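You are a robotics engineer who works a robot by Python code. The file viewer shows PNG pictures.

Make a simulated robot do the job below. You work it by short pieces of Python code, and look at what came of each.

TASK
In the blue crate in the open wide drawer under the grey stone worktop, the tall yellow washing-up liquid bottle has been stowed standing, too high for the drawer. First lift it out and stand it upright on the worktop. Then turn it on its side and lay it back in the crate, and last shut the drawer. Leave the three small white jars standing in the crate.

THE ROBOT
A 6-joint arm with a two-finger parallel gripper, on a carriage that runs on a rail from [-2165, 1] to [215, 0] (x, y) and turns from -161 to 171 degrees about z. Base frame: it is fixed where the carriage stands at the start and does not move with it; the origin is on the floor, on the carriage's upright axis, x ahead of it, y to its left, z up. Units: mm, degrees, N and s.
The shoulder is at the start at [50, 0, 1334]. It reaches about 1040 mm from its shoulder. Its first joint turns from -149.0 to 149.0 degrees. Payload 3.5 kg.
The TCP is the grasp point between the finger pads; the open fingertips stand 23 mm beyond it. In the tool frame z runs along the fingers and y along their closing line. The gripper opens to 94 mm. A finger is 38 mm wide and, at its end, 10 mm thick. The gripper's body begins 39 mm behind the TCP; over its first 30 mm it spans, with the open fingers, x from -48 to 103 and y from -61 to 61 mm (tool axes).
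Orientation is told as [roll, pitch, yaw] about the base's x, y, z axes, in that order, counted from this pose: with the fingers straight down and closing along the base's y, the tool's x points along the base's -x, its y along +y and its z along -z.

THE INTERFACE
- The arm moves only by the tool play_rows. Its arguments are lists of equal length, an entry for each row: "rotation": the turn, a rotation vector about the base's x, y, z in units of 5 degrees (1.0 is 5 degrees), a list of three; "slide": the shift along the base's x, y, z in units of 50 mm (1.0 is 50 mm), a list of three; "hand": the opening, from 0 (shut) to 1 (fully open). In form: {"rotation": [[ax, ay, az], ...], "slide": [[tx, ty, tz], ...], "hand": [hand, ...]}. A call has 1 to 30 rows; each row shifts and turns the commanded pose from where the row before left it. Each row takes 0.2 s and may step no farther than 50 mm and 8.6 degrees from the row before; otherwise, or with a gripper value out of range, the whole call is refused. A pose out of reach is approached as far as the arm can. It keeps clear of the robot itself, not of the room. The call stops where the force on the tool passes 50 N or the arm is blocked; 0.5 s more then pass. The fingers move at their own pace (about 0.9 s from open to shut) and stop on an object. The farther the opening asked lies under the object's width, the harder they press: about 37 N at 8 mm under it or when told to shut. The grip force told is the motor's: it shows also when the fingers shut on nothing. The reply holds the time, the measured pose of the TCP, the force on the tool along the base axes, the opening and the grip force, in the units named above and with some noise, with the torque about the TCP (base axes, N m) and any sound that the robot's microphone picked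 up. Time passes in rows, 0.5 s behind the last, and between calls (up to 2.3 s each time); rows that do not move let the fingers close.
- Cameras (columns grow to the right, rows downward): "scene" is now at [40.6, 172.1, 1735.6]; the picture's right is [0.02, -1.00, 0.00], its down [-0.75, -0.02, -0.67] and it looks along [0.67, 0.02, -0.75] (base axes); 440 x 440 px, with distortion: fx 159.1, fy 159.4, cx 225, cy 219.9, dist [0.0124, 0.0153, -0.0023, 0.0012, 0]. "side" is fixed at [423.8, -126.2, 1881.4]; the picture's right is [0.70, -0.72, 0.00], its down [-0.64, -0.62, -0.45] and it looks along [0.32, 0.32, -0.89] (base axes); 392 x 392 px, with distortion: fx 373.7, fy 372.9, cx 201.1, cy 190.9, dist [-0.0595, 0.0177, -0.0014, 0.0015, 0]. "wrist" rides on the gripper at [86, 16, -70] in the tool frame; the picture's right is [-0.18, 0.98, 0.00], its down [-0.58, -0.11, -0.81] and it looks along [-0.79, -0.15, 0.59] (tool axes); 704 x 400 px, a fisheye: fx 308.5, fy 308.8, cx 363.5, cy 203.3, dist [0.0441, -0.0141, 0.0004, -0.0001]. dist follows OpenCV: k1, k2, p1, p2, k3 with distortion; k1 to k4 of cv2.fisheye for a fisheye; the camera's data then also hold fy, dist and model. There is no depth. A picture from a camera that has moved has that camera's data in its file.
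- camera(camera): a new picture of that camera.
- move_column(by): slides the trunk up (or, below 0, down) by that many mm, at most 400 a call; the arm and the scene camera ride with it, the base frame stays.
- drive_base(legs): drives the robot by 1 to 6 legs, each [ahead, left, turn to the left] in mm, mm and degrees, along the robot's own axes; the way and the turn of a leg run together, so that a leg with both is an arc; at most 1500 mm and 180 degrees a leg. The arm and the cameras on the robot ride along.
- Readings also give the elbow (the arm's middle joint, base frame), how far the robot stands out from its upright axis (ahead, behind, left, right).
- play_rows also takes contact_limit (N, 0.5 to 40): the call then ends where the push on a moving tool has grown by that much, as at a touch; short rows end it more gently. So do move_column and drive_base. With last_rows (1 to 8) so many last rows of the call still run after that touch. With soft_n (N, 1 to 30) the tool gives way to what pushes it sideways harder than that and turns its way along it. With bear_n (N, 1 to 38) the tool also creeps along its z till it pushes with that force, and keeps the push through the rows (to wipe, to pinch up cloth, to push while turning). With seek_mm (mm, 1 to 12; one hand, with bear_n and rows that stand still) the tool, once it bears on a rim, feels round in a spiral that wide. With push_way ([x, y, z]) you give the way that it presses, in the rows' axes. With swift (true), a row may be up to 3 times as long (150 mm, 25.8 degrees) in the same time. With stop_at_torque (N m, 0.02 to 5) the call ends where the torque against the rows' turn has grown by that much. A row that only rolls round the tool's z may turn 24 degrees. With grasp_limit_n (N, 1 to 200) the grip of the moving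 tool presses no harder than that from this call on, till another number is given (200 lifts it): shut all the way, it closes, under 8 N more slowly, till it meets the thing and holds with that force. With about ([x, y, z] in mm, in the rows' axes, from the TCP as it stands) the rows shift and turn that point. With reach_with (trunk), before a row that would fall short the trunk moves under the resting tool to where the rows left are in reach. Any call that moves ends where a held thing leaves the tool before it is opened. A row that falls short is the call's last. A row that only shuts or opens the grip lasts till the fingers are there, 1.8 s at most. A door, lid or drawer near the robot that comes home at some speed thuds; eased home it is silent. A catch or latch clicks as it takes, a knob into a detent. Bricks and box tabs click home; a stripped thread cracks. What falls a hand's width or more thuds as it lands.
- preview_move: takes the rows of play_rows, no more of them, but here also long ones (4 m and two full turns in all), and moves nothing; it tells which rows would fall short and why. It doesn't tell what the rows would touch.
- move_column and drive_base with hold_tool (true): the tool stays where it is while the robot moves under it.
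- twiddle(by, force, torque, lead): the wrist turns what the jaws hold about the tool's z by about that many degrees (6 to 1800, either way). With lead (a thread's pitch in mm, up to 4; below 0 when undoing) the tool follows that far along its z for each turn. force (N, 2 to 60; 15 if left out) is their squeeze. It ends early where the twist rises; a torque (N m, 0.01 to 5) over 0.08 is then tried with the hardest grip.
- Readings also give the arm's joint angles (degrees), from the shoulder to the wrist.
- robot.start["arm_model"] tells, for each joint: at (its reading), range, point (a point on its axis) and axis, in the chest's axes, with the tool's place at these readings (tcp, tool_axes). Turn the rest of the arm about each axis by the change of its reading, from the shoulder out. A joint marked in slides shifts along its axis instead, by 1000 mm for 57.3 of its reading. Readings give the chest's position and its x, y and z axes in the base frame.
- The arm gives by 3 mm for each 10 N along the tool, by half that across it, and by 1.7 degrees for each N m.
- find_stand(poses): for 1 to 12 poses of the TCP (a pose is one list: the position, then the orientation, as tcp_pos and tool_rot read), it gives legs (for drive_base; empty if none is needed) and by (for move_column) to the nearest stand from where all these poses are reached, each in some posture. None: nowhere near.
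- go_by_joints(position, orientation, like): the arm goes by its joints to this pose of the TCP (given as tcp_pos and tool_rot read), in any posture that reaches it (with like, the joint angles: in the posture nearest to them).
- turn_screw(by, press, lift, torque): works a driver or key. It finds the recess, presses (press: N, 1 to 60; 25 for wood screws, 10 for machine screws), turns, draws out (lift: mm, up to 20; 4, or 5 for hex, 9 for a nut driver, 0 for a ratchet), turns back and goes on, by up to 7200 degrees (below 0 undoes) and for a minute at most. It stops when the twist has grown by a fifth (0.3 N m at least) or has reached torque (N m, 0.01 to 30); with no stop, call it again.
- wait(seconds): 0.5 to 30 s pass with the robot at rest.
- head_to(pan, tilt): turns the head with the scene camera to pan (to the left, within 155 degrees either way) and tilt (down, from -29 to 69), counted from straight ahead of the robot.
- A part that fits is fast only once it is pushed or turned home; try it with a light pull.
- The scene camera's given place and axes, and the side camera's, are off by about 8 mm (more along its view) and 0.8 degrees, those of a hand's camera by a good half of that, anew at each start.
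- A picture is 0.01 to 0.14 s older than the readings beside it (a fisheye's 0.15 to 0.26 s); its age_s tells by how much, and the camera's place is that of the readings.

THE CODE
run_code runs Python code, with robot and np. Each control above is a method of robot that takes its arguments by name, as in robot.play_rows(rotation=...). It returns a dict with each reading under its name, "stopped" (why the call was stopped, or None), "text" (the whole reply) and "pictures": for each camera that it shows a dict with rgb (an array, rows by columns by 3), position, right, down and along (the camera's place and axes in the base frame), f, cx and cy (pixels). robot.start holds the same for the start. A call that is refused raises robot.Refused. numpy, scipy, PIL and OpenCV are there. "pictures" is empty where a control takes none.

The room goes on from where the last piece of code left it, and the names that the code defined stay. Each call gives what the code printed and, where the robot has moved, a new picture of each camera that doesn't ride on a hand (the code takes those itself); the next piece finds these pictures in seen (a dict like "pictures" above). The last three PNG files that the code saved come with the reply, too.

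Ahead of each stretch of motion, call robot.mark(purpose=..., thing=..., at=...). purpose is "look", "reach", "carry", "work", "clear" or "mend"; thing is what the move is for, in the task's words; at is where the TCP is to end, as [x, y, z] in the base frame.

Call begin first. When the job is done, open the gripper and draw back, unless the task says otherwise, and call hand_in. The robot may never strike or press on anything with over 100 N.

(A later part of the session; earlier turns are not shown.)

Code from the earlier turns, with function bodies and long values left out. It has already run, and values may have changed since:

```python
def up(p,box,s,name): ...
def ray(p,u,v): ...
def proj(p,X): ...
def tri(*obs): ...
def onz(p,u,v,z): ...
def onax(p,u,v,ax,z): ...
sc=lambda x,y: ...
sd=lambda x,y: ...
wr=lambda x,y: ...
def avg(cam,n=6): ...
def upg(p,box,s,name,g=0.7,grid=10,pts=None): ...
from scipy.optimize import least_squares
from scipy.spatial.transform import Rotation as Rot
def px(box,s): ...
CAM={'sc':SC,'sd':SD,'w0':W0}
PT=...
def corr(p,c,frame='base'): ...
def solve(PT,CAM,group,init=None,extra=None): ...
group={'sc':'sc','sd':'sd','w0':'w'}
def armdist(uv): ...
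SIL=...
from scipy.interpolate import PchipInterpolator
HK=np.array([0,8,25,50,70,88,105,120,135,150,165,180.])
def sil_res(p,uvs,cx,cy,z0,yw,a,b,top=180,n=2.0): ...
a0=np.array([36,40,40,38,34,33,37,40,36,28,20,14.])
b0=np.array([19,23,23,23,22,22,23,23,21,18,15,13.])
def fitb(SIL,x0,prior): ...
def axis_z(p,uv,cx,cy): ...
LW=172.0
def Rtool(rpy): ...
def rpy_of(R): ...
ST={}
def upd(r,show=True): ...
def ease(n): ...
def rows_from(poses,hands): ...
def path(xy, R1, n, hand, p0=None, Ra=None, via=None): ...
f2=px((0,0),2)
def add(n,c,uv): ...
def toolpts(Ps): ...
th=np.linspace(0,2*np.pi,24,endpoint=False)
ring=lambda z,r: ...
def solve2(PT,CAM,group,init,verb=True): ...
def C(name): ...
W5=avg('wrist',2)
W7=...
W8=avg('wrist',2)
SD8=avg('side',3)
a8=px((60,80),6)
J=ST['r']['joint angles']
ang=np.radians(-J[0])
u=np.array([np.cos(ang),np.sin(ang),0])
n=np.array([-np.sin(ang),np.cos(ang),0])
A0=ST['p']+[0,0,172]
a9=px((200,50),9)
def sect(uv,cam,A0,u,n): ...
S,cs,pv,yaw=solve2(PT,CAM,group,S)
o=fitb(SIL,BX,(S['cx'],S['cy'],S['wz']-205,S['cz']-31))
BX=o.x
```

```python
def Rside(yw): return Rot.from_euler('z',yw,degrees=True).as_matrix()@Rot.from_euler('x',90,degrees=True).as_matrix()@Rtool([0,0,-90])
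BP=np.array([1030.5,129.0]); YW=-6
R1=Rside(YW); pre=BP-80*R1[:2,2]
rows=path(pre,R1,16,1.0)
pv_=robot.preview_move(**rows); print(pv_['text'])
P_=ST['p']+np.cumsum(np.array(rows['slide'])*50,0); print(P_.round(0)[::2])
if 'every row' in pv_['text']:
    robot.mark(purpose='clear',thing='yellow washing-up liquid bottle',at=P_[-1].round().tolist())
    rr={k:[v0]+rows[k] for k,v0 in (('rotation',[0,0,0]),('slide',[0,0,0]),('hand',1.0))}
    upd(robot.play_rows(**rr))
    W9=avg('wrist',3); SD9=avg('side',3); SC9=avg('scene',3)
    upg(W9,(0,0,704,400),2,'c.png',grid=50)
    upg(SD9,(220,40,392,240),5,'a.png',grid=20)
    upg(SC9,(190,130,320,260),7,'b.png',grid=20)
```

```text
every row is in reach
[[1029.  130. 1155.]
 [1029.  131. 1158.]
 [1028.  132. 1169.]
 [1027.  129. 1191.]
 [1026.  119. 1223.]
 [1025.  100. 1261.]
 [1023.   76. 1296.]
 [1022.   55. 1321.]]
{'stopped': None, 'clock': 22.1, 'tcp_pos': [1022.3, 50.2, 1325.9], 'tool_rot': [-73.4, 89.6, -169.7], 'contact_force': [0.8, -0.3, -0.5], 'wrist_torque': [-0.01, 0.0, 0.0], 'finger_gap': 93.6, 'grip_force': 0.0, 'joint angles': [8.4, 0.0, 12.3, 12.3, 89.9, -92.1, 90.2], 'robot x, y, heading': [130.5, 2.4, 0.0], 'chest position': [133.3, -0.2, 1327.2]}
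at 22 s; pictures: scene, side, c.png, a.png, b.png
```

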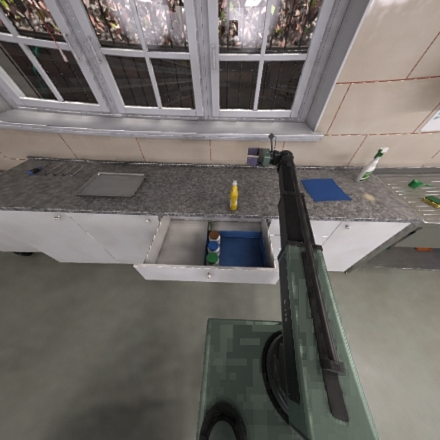

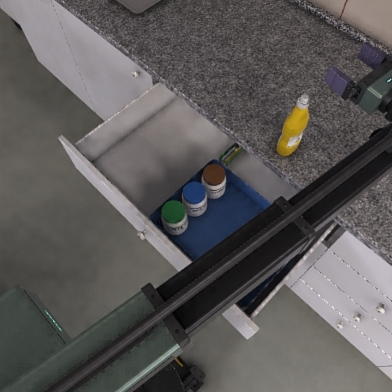

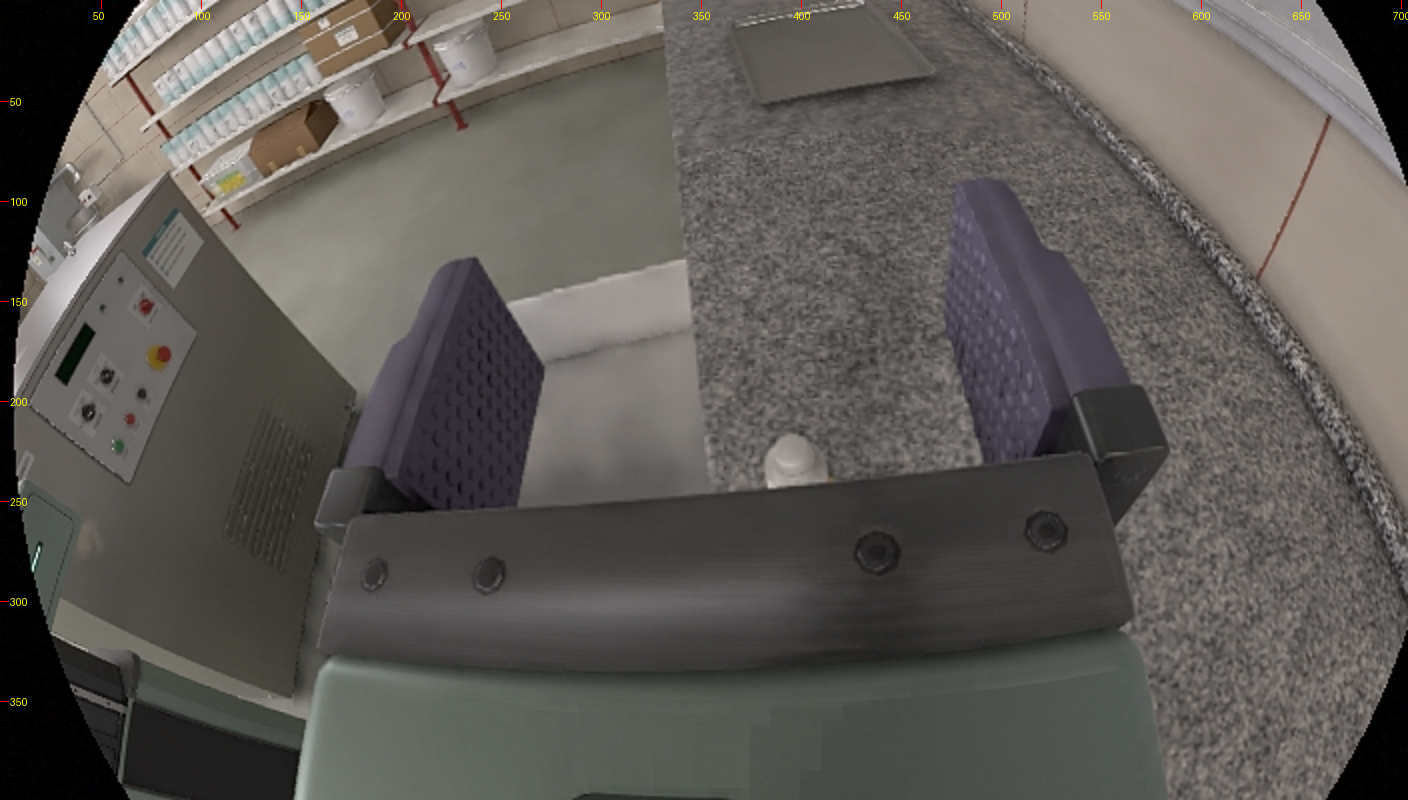

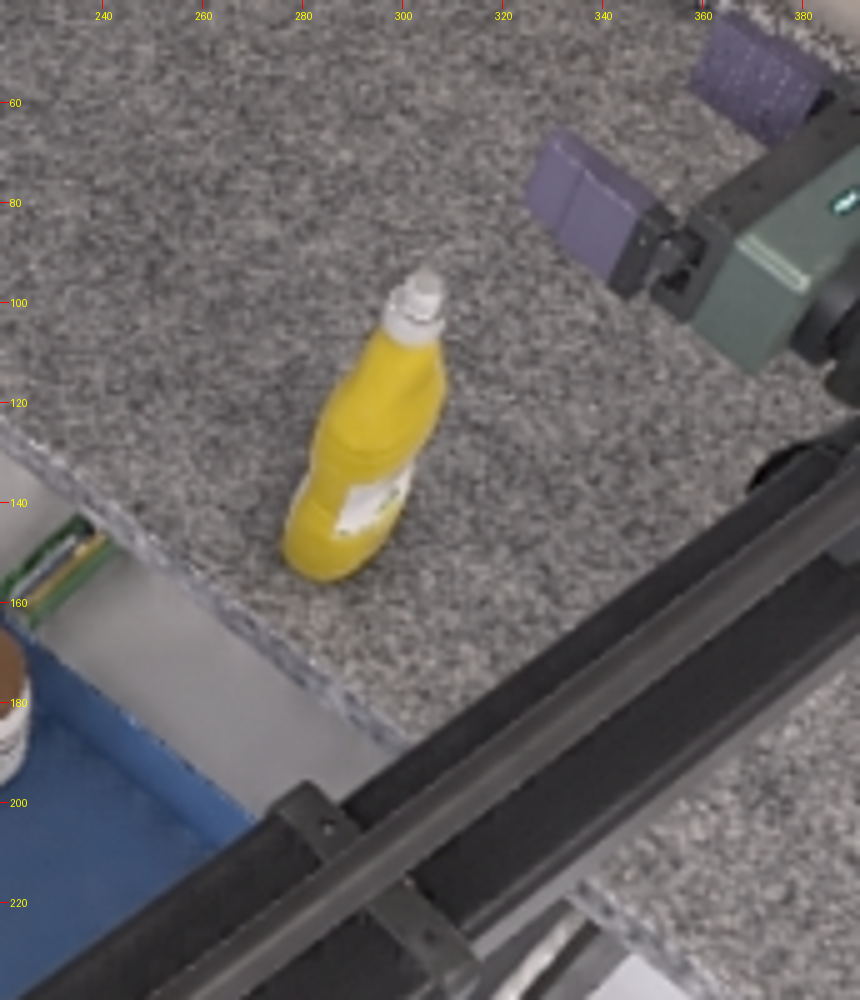

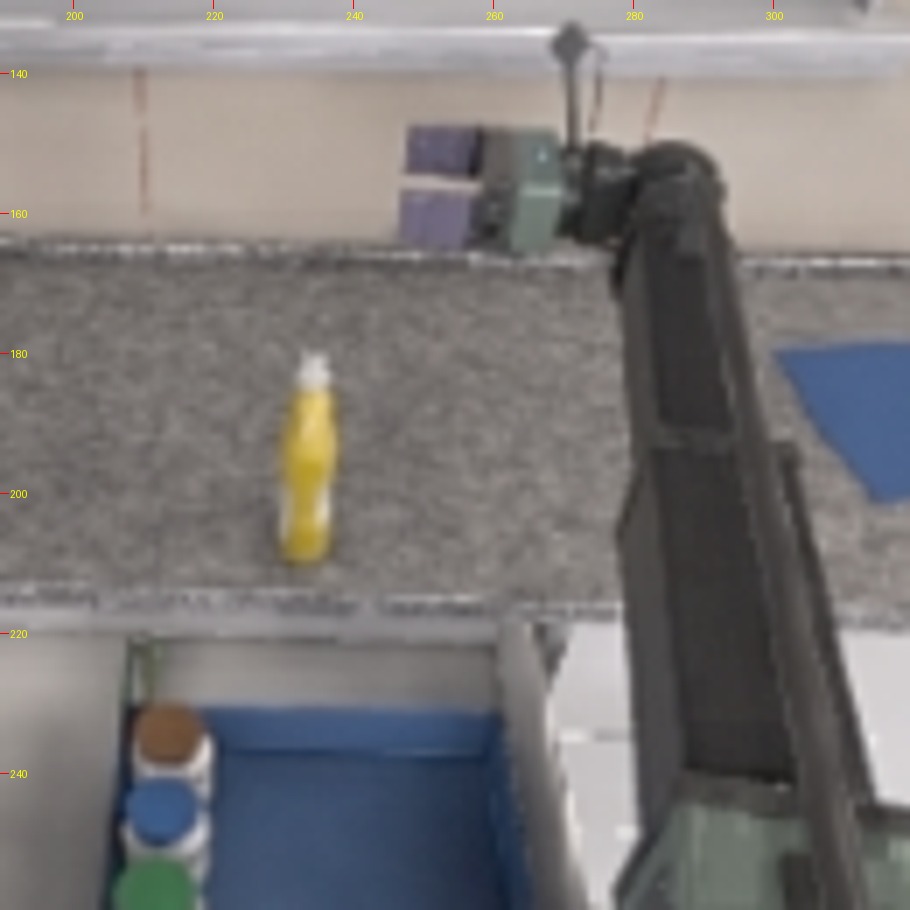

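```python
robot.mark(purpose='reach',thing='yellow washing-up liquid bottle',at=[1029,119,1020])
upd(robot.move_column(by=1020-ST['p'][2]))
W10=avg('wrist',3); SD10=avg('side',3); SC10=avg('scene',4)
CAM['w10']=W10; group['w10']='w'
def bottle_pts(cx,cy,z0,yw,hs=(0,27,54,76,96,114,130,147,163)):
    a=PchipInterpolator(HK*BX[4]/180,BX[5:17]); b=PchipInterpolator(HK*BX[4]/180,BX[17:29]); out=[]
    c,s=np.cos(np.radians(yw)),np.sin(np.radians(yw))
    for h in hs:
        x=a(h)*np.cos(th); y=b(h)*np.sin(th); out.append(np.c_[cx+c*x-s*y,cy+s*x+c*y,np.full(24,z0+h)])
    return np.concatenate(out)
upg(W10,(240,0,500,260),5,'c.png',grid=20,pts=proj(C('w10'),bottle_pts(*BP,938,-7)))
upg(SD10,(240,70,392,240),6,'a.png',grid=20)
upg(SC10,(190,110,330,240),7,'b.png',grid=20)
```

```text
{'stopped': None, 'clock': 26.0, 'tcp_pos': [1023.5, 50.7, 1021.9], 'tool_rot': [-32.9, 89.5, -129.1], 'contact_force': [-0.3, -0.1, -0.4], 'wrist_torque': [0.0, -0.01, 0.01], 'finger_gap': 93.6, 'grip_force': 0.2, 'joint angles': [8.3, 0.0, 12.3, 12.3, 89.6, -92.1, 90.2], 'robot x, y, heading': [130.5, 2.4, 0.0], 'chest position': [132.6, -0.2, 1022.1]}
at 26 s; pictures: scene, side, c.png, a.png, b.png
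```

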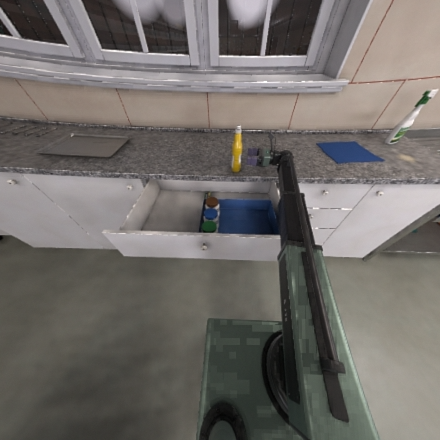

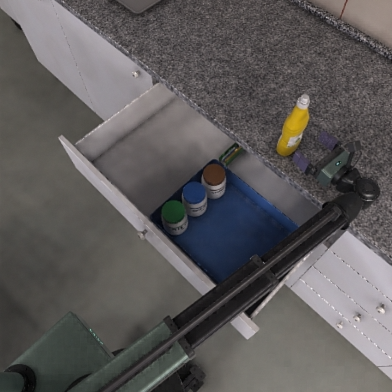

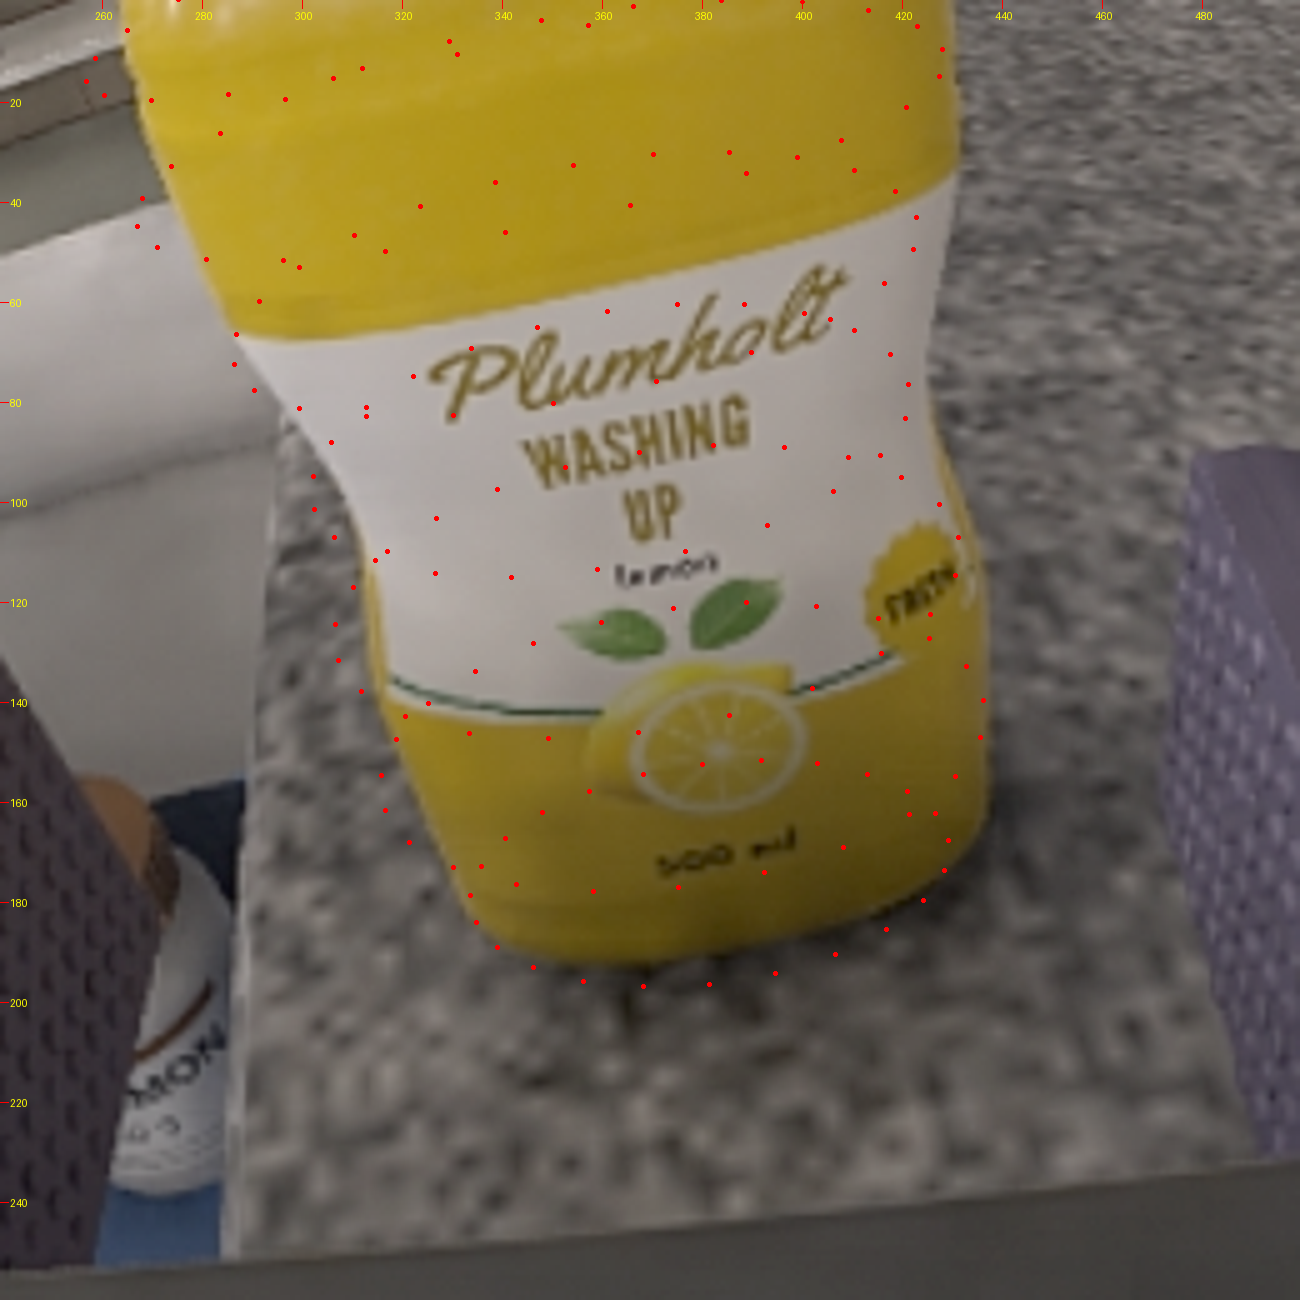

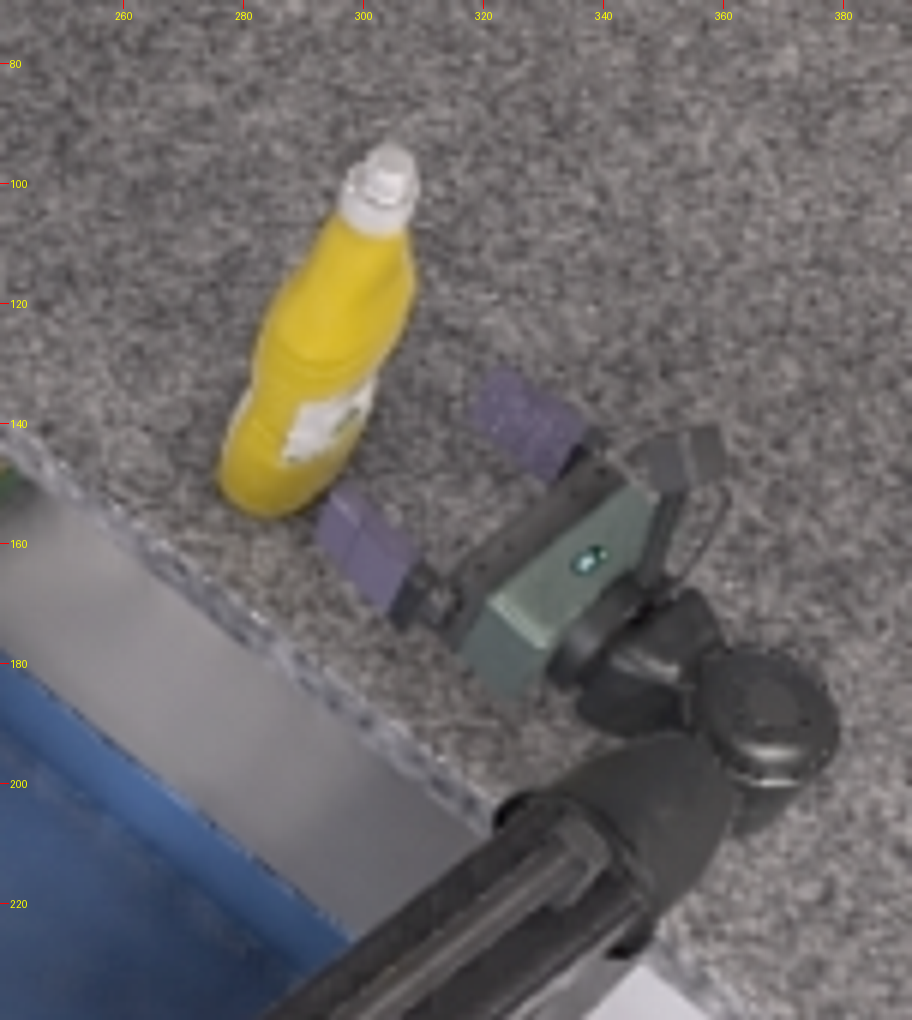

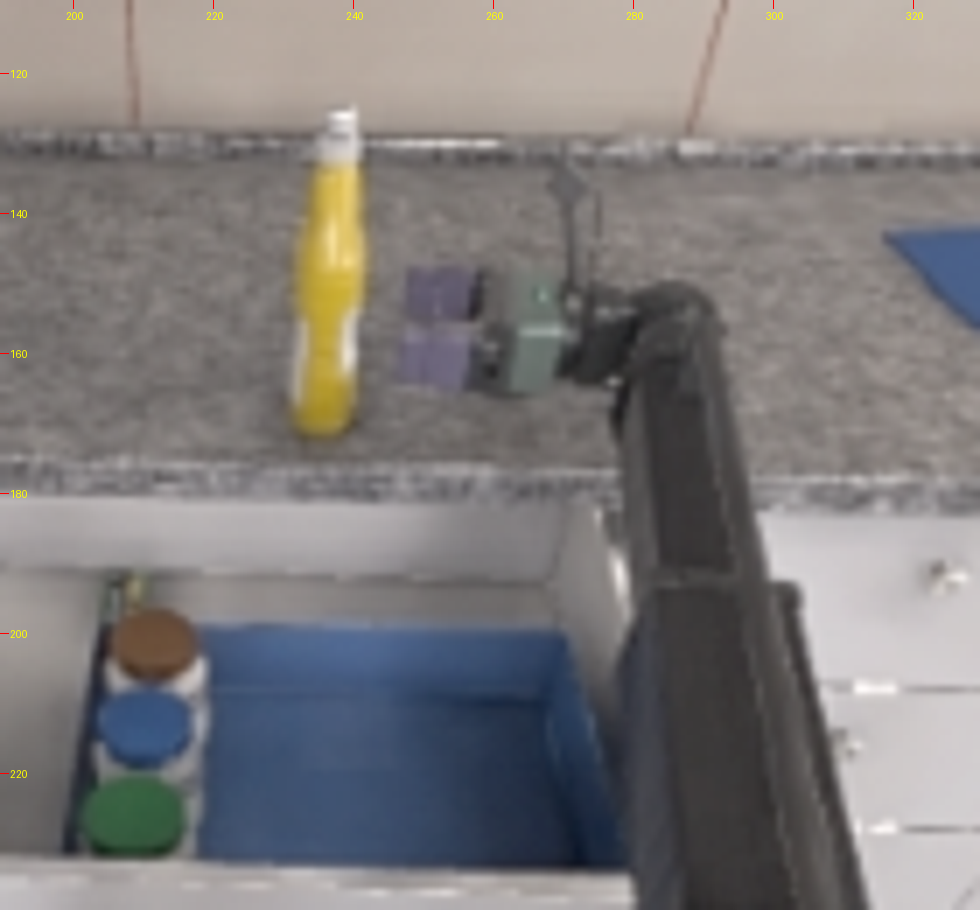

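```python
k5=px((240,0),5)
S10=[k5(*p) for p in [(124,30),(138,110),(172,200),(215,295),(262,375),(318,450),(350,510),(364,580),(372,670),(395,750),(435,840),(470,905),(515,950),(600,965),(700,955),(800,932),(890,905),(955,868),(988,810),(990,700),(983,600),(968,520),(940,440),(927,365),(938,280),(958,170),(958,80),(950,10)]]
def sres(p,uvs,cx,cy,z0,yw,a,b,top,n):
    h=np.linspace(0,top,196); aa=PchipInterpolator(HK*top/180,a)(h); bb=PchipInterpolator(HK*top/180,b)(h)
    c,s=np.cos(np.radians(yw)),np.sin(np.radians(yw)); out=[]
    for uv in uvs:
        o,d=ray(p,*uv); X=o+np.outer((z0+h-o[2])/d[2],d)
        x=np.abs(c*(X[:,0]-cx)+s*(X[:,1]-cy))/aa; y=np.abs(-s*(X[:,0]-cx)+c*(X[:,1]-cy))/bb
        q=(x**n+y**n)**(1/n); g=np.hypot((x/q)**(n-1)/aa,(y/q)**(n-1)/bb)
        out.append(np.min((q-1)/g))
    return np.array(out)
def res(x):
    a=x[5:17];b=x[17:29];top=x[4];n=x[29]
    r=[sres(C(c),uv,*x[:4],a,b,top,n)/(0.7 if c!='sd' else 1.2) for c,uv in SIL.items()]
    r.append(sres(C('w10'),S10,x[30],x[31],x[2]+205.2,x[3]+x[32],a,b,top,n)/0.4)
    r+=[(a-a0)/8,(b-b0)/5,np.diff(a-a0,2)/3,np.diff(b-b0,2)/1.5,np.array([(x[0]-727)/1.5,(x[1]-62.2)/1.5,(x[2]-734)/4,(x[2]+top-930)/2,(x[30]-1030.5)/3,(x[31]-128.5)/2,x[32]/1.0,(n-2.3)/0.4])]
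    return np.concatenate(r)
o=least_squares(res,np.r_[BX,2.2,1031,129,0],x_scale=1.0,diff_step=None)
x=o.x; print(o.cost,x[:5].round(1),x[29:].round(2));print((HK*x[4]/180).round(0));print((2*x[5:17]).round(0));print((2*x[17:29]).round(0))
BF=x
d=np.r_[x[30:32],ST['p'][2]]-ST['p']; print('in tool',ST['R'].T@d, 'tool z',ST['R'][:,2],'tool x',ST['R'][:,0])
h=np.linspace(0,x[4],100); A=PchipInterpolator(HK*x[4]/180,x[5:17])(h)*PchipInterpolator(HK*x[4]/180,x[17:29])(h); print('com h',(A*h).sum()/A.sum())
```

```text
55.621154353850606 [727.6  61.6 733.7  -1.7 193.3] [   2.7  1033.88  131.74    0.6 ]
[  0.   9.  27.  54.  75.  95. 113. 129. 145. 161. 177. 193.]
[66. 76. 78. 74. 65. 72. 77. 75. 70. 54. 39. 25.]
[37. 50. 52. 51. 48. 50. 54. 54. 46. 36. 30. 25.]
in tool [ 0.60600071  1.56884312 81.69012075] tool z [ 0.10797919  0.99412615 -0.00732697] tool x [0.00550361 0.0067722  0.99996192]
com h 84.3075970231512
at 26 s; pictures: none, as the robot has not moved
```

```python
E=np.array([onz(C('w10'),*k5(*p),940) for p in [(470,905),(515,950),(600,965),(700,955),(800,932),(890,905),(955,868),(988,810)]]); print(E)
YW=-3.5; R1=Rside(YW); BP=np.array([1033.3,131.0])
tgt=BP-10*R1[:2,2]; print(tgt)
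rows=path(tgt,R1,7,1.0)
pv_=robot.preview_move(**rows); print(pv_['text'])
print((ST['p']+np.cumsum(np.array(rows['slide'])*50,0)).round(1))
```

```text
[[ 995.8  129.5  940. ]
 [1001.9  119.3  940. ]
 [1013.7  113.4  940. ]
 [1027.6  111.6  940. ]
 [1041.7  112.   940. ]
 [1054.7  113.5  940. ]
 [1065.   117.7  940. ]
 [1072.3  127.1  940. ]]
[1032.6895146   121.01865202]
every row is in reach
[[1024.2   56.1 1022. ]
 [1025.5   66.2 1022.2]
 [1027.2   79.  1022.4]
 [1029.    92.8 1022.7]
 [1030.7  105.6 1022.9]
 [1032.   115.6 1023.1]
 [1032.7  121.  1023.2]]
at 26 s; pictures: scene, side
```

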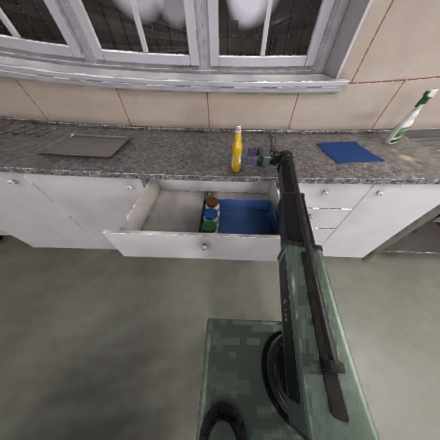

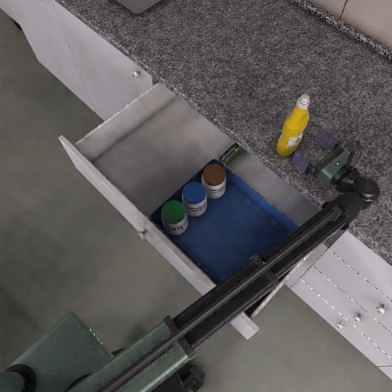

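```python
YW=-1.0; R1=Rside(YW); BP=np.array([1033.8,131.0]); tgt=BP-10*R1[:2,2]
rows=path(tgt,R1,8,1.0,via=[1029,-105])
pv_=robot.preview_move(**rows); print(pv_['text'])
print((ST['p']+np.cumsum(np.array(rows['slide'])*50,0)).round(1))
robot.mark(purpose='reach',thing='yellow washing-up liquid bottle',at=[1034,121,1023])
upd(robot.play_rows(**rows))
W11=avg('wrist',3); SD11=avg('side',3); SC11=avg('scene',4)
upg(W11,(0,0,704,400),2,'c.png',grid=50)
upg(SD11,(240,70,392,240),6,'a.png',grid=20)
upg(SC11,(200,110,300,200),10,'b.png',grid=20)
```

```text
every row is in reach
[[1025.5   52.9 1022. ]
 [1028.6   57.7 1022.1]
 [1031.8   65.6 1022.3]
 [1034.2   76.3 1022.5]
 [1035.3   89.3 1022.8]
 [1035.1  102.8 1022.9]
 [1034.3  114.3 1023.1]
 [1033.6  121.  1023.2]]
{'stopped': None, 'clock': 27.9, 'tcp_pos': [1032.7, 120.6, 1022.4], 'tool_rot': [153.6, 89.6, 62.7], 'contact_force': [-0.4, 0.3, -0.2], 'wrist_torque': [0.0, 0.0, 0.01], 'finger_gap': 93.6, 'grip_force': 0.0, 'joint angles': [3.4, 0.0, 12.9, 12.9, 90.4, -92.5, 89.8], 'robot x, y, heading': [130.5, 2.4, 0.0], 'chest position': [132.3, -0.2, 1021.7]}
at 28 s; pictures: scene, side, c.png, a.png, b.png
```

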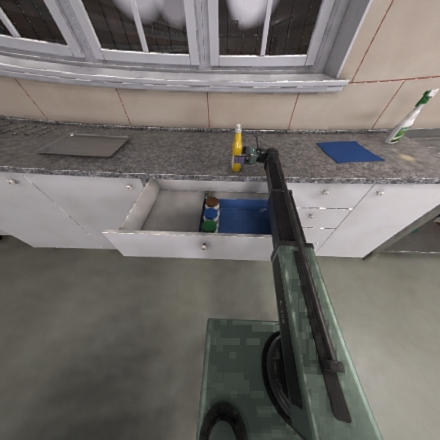

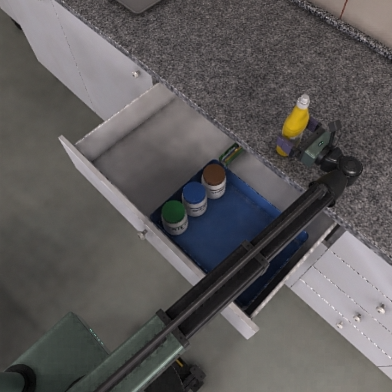

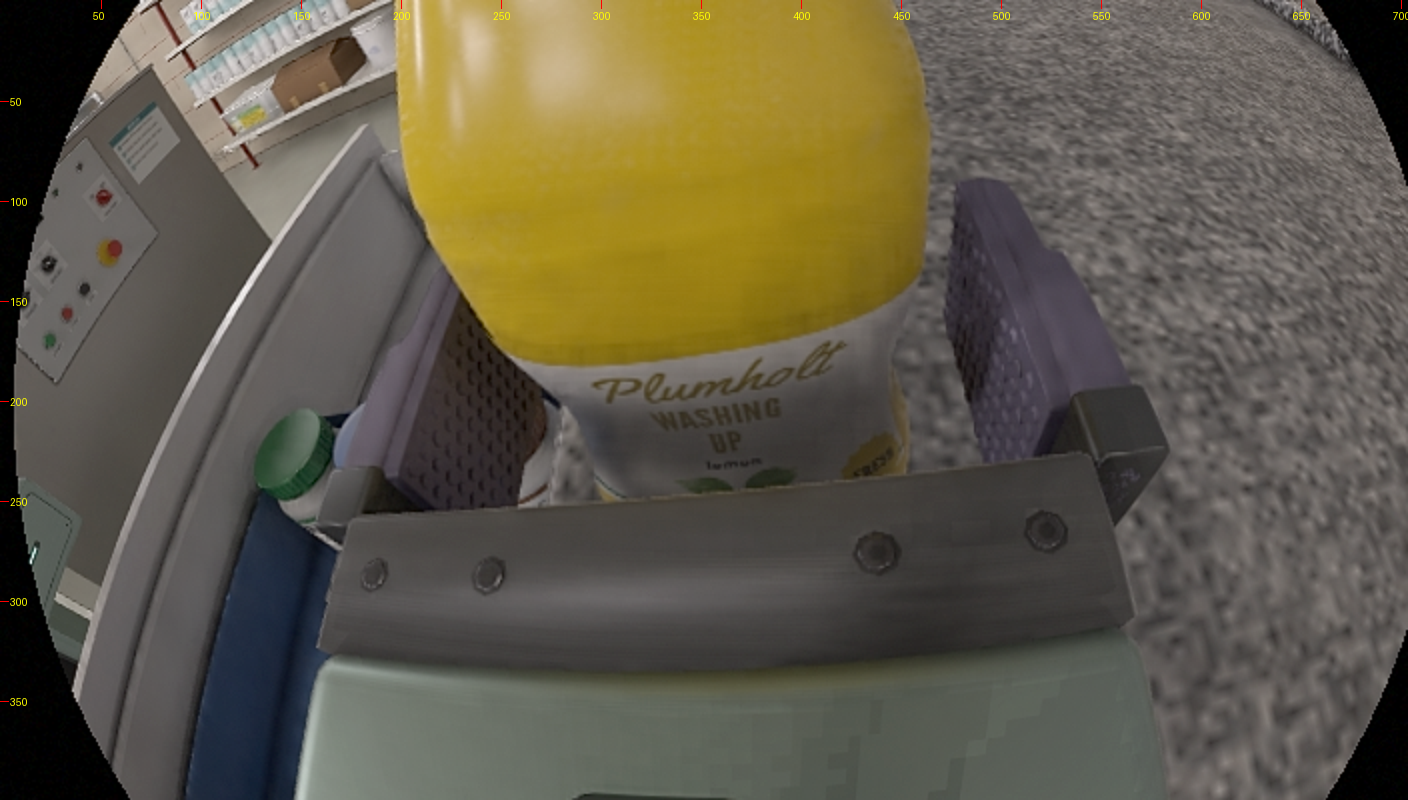

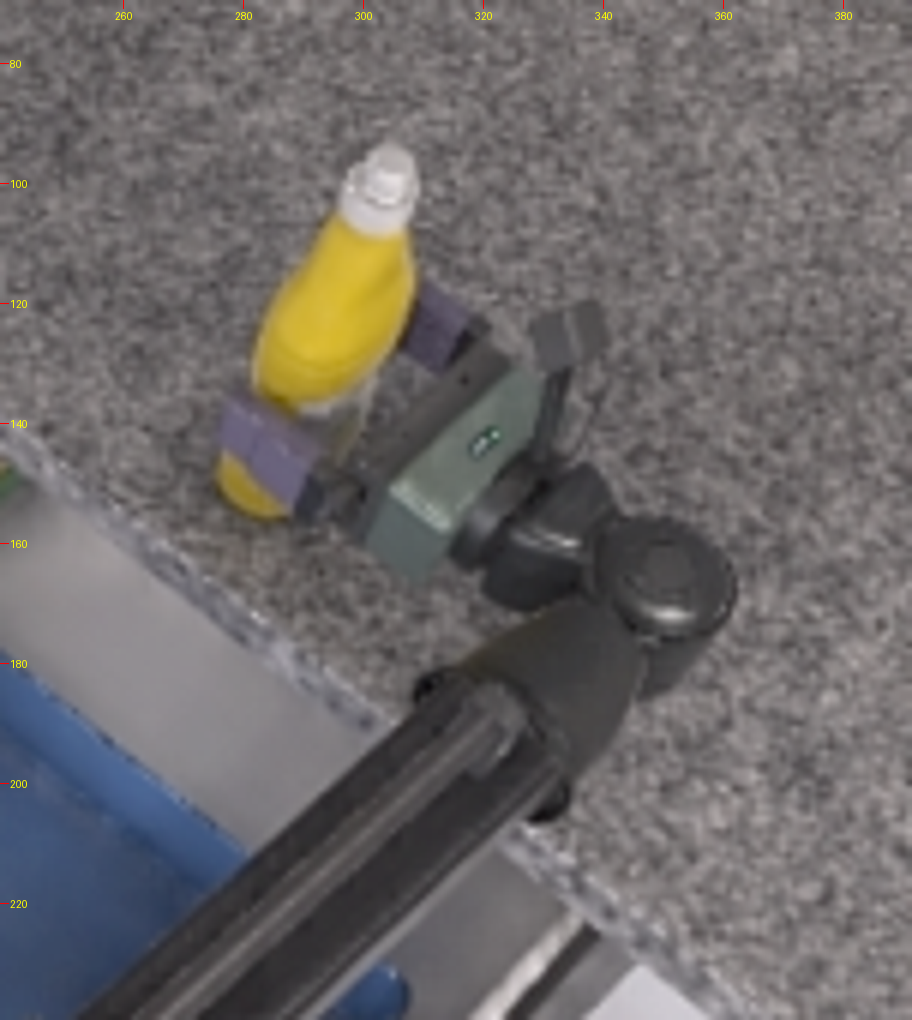

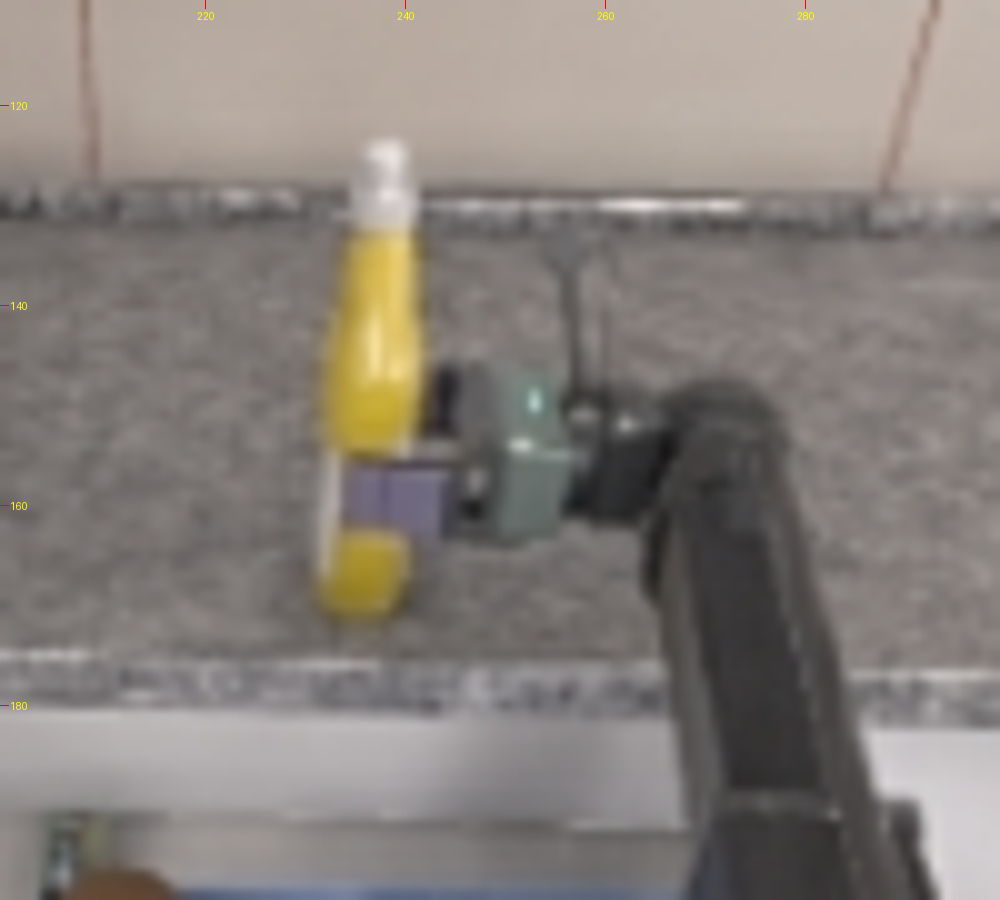

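```python
upd(robot.play_rows(rotation=[[0,0,0]],slide=[[0,0,0]],hand=[0.0],grasp_limit_n=28))
W12=avg('wrist',2)
upg(W12,(0,0,704,400),2,'b.png',grid=50)
if 60<ST['r']['finger_gap']<82:
    robot.mark(purpose='carry',thing='yellow washing-up liquid bottle',at=[737,44,771])
    upd(robot.move_column(by=110))
    W13=avg('wrist',2); SD13=avg('side',3); SC13=avg('scene',4)
    upg(W13,(0,0,704,400),2,'c.png',grid=50)
    upg(SC13,(200,110,300,200),10,'a.png',grid=20)
```

```text
{'stopped': None, 'clock': 29.1, 'tcp_pos': [1032.6, 120.8, 1022.5], 'tool_rot': [143.0, 89.4, 52.1], 'contact_force': [0.9, -1.1, 0.0], 'wrist_torque': [-0.03, -0.07, -0.03], 'finger_gap': 76.5, 'grip_force': 25.4, 'joint angles': [3.4, 0.0, 12.9, 12.9, 90.4, -92.5, 89.7], 'robot x, y, heading': [130.5, 2.4, 0.0], 'chest position': [132.3, -0.1, 1021.7]}
{'stopped': None, 'clock': 30.9, 'tcp_pos': [1033.9, 122.7, 1132.2], 'tool_rot': [154.4, 89.5, 63.4], 'contact_force': [0.5, -0.1, -3.5], 'wrist_torque': [-0.03, 0.02, -0.03], 'finger_gap': 76.5, 'grip_force': 24.9, 'joint angles': [3.4, 0.0, 12.9, 12.9, 90.4, -92.4, 89.8], 'robot x, y, heading': [130.5, 2.4, 0.0], 'chest position': [132.1, 1.7, 1130.6]}
at 31 s; pictures: scene, side, b.png, c.png, a.png
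```

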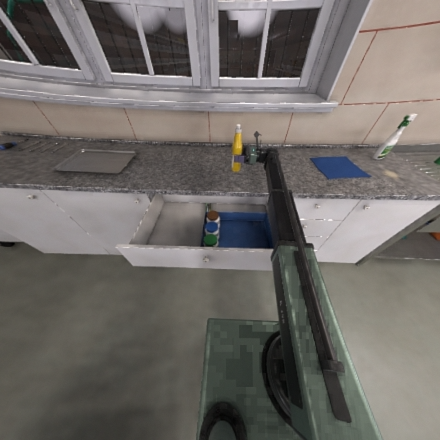

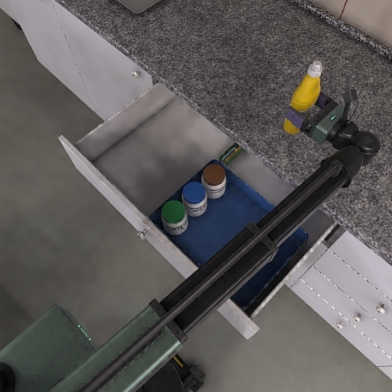

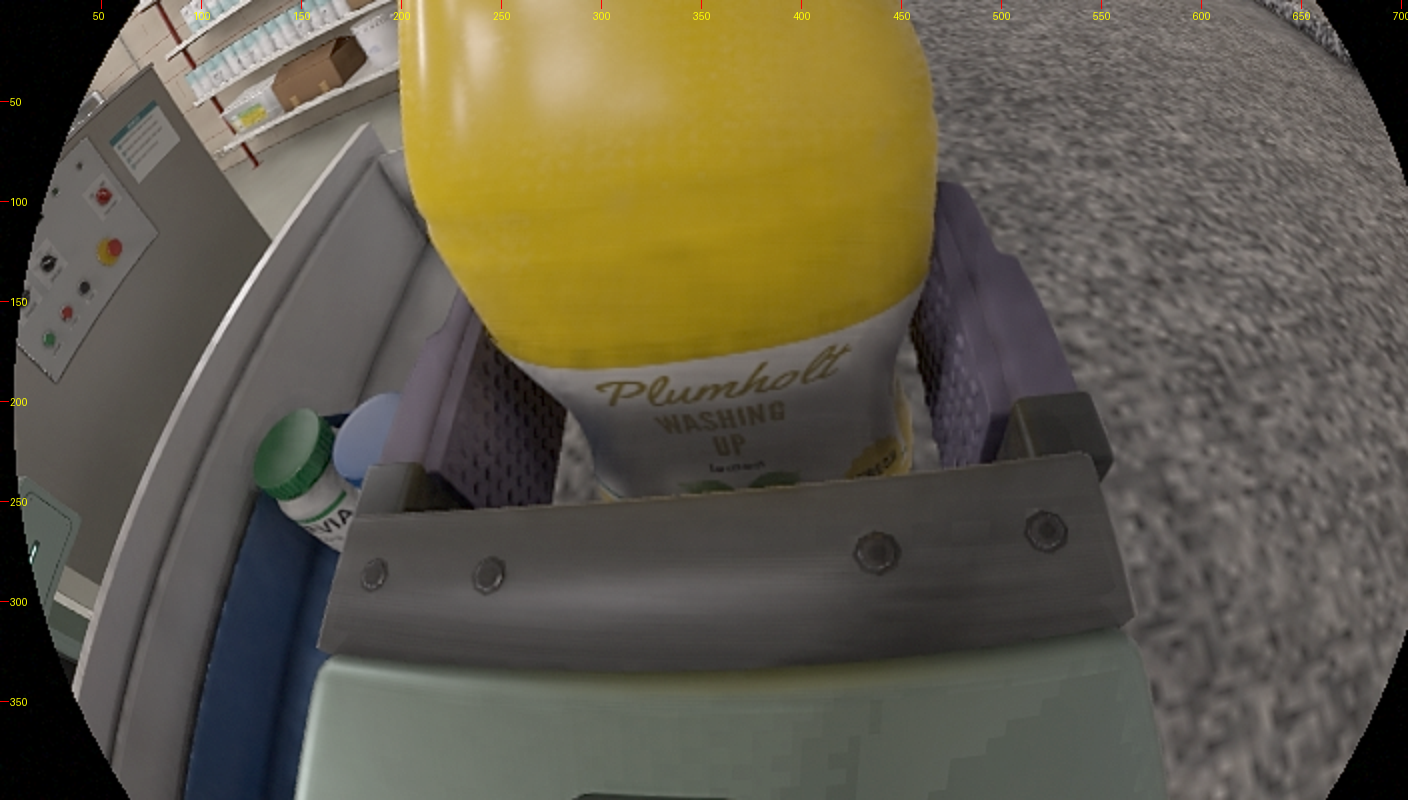

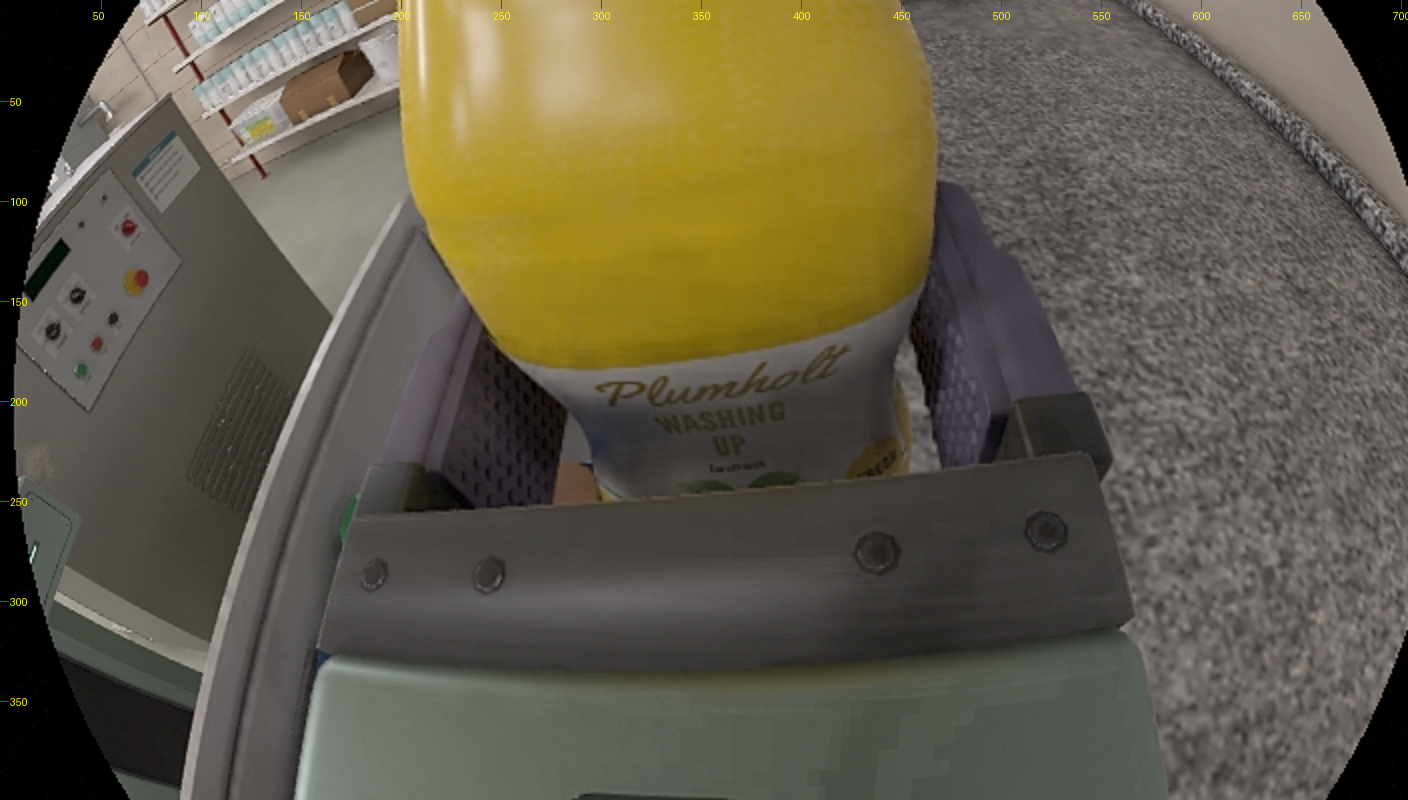

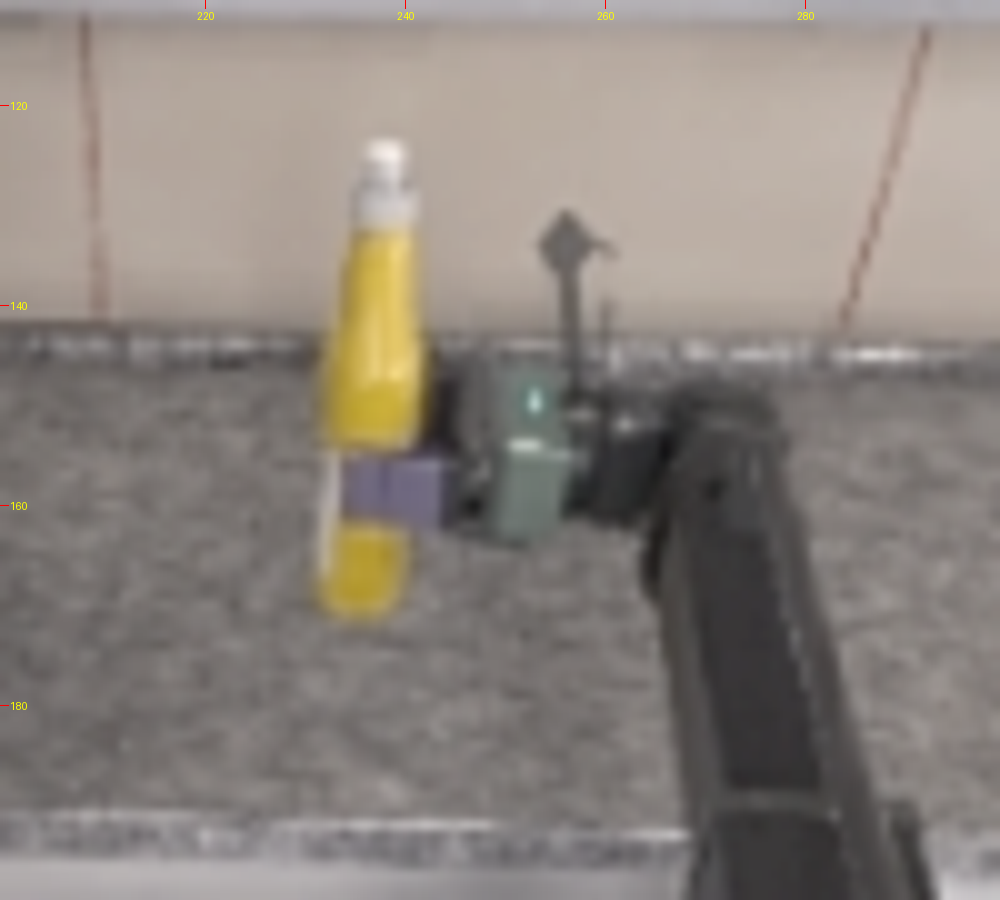

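```python
def path2(xy,R1,n,hand,lag=1.5):
    p0=ST['p'];Ra=ST['R']; w0=p0-LW*Ra[:,2]; w1=np.r_[np.array(xy,float)-LW*R1[:2,2],w0[2]]
    rv=Rot.from_matrix(R1@Ra.T).as_rotvec(); poses=[]
    for s in ease(n):
        R=Rot.from_rotvec(rv*s**lag).as_matrix()@Ra; poses.append((w0+(w1-w0)*s+LW*R[:,2],R))
    return rows_from(poses,hand),poses
rows,poses=path2([737,44],Rtool([0,0,-90]),20,0.0,lag=1.4)
box=np.array([[x,y,z] for x in (-85,145) for y in (-42,42) for z in (-18,38)],float)
ok=True
for p,R in poses[::2]:
    B=box@R.T+p; print(p.round(),'xmax',B[:,0].max().round(),'zmin',B[:,2].min().round())
    if B[:,0].max()>945 and B[:,2].min()<960: ok=False
pv_=robot.preview_move(**rows); print(pv_['text'],ok)
if ok and 'every row' in pv_['text']:
    upd(robot.play_rows(**rows))
    W14=avg('wrist',2); SD14=avg('side',3); SC14=avg('scene',4)
    upg(W14,(0,0,704,400),2,'c.png',grid=50)
    upg(SC14,(180,160,310,290),7,'a.png',grid=20)
    upg(SD14,(130,130,330,340),5,'b.png',grid=20)
```

```text
[1034.  123. 1132.] xmax 1077.0 zmin 1047.0
[1020.  127. 1129.] xmax 1063.0 zmin 1043.0
[ 996.  134. 1117.] xmax 1039.0 zmin 1029.0
[ 964.  141. 1096.] xmax 1007.0 zmin 1005.0
[ 926.  145. 1068.] xmax 969.0 zmin 974.0
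[ 886.  140. 1035.] xmax 929.0 zmin 943.0
[ 846.  126. 1004.] xmax 888.0 zmin 918.0
[808. 104. 980.] xmax 850.0 zmin 906.0
[775.  79. 965.] xmax 817.0 zmin 906.0
[751.  57. 960.] xmax 793.0 zmin 913.0
[737.  44. 959.] xmax 779.0 zmin 921.0
every row is in reach True
{'stopped': None, 'clock': 35.6, 'tcp_pos': [736.4, 42.2, 960.1], 'tool_rot': [0.2, -0.1, -89.7], 'contact_force': [0.4, 1.4, -2.8], 'wrist_torque': [-0.01, 0.01, 0.01], 'finger_gap': 76.5, 'grip_force': 25.5, 'joint angles': [-4.4, 0.0, 4.4, 4.4, -0.1, -89.8, 94.3], 'robot x, y, heading': [130.5, 2.4, 0.0], 'chest position': [132.4, 0.5, 1131.6]}
at 36 s; pictures: scene, side, c.png, a.png, b.png
```

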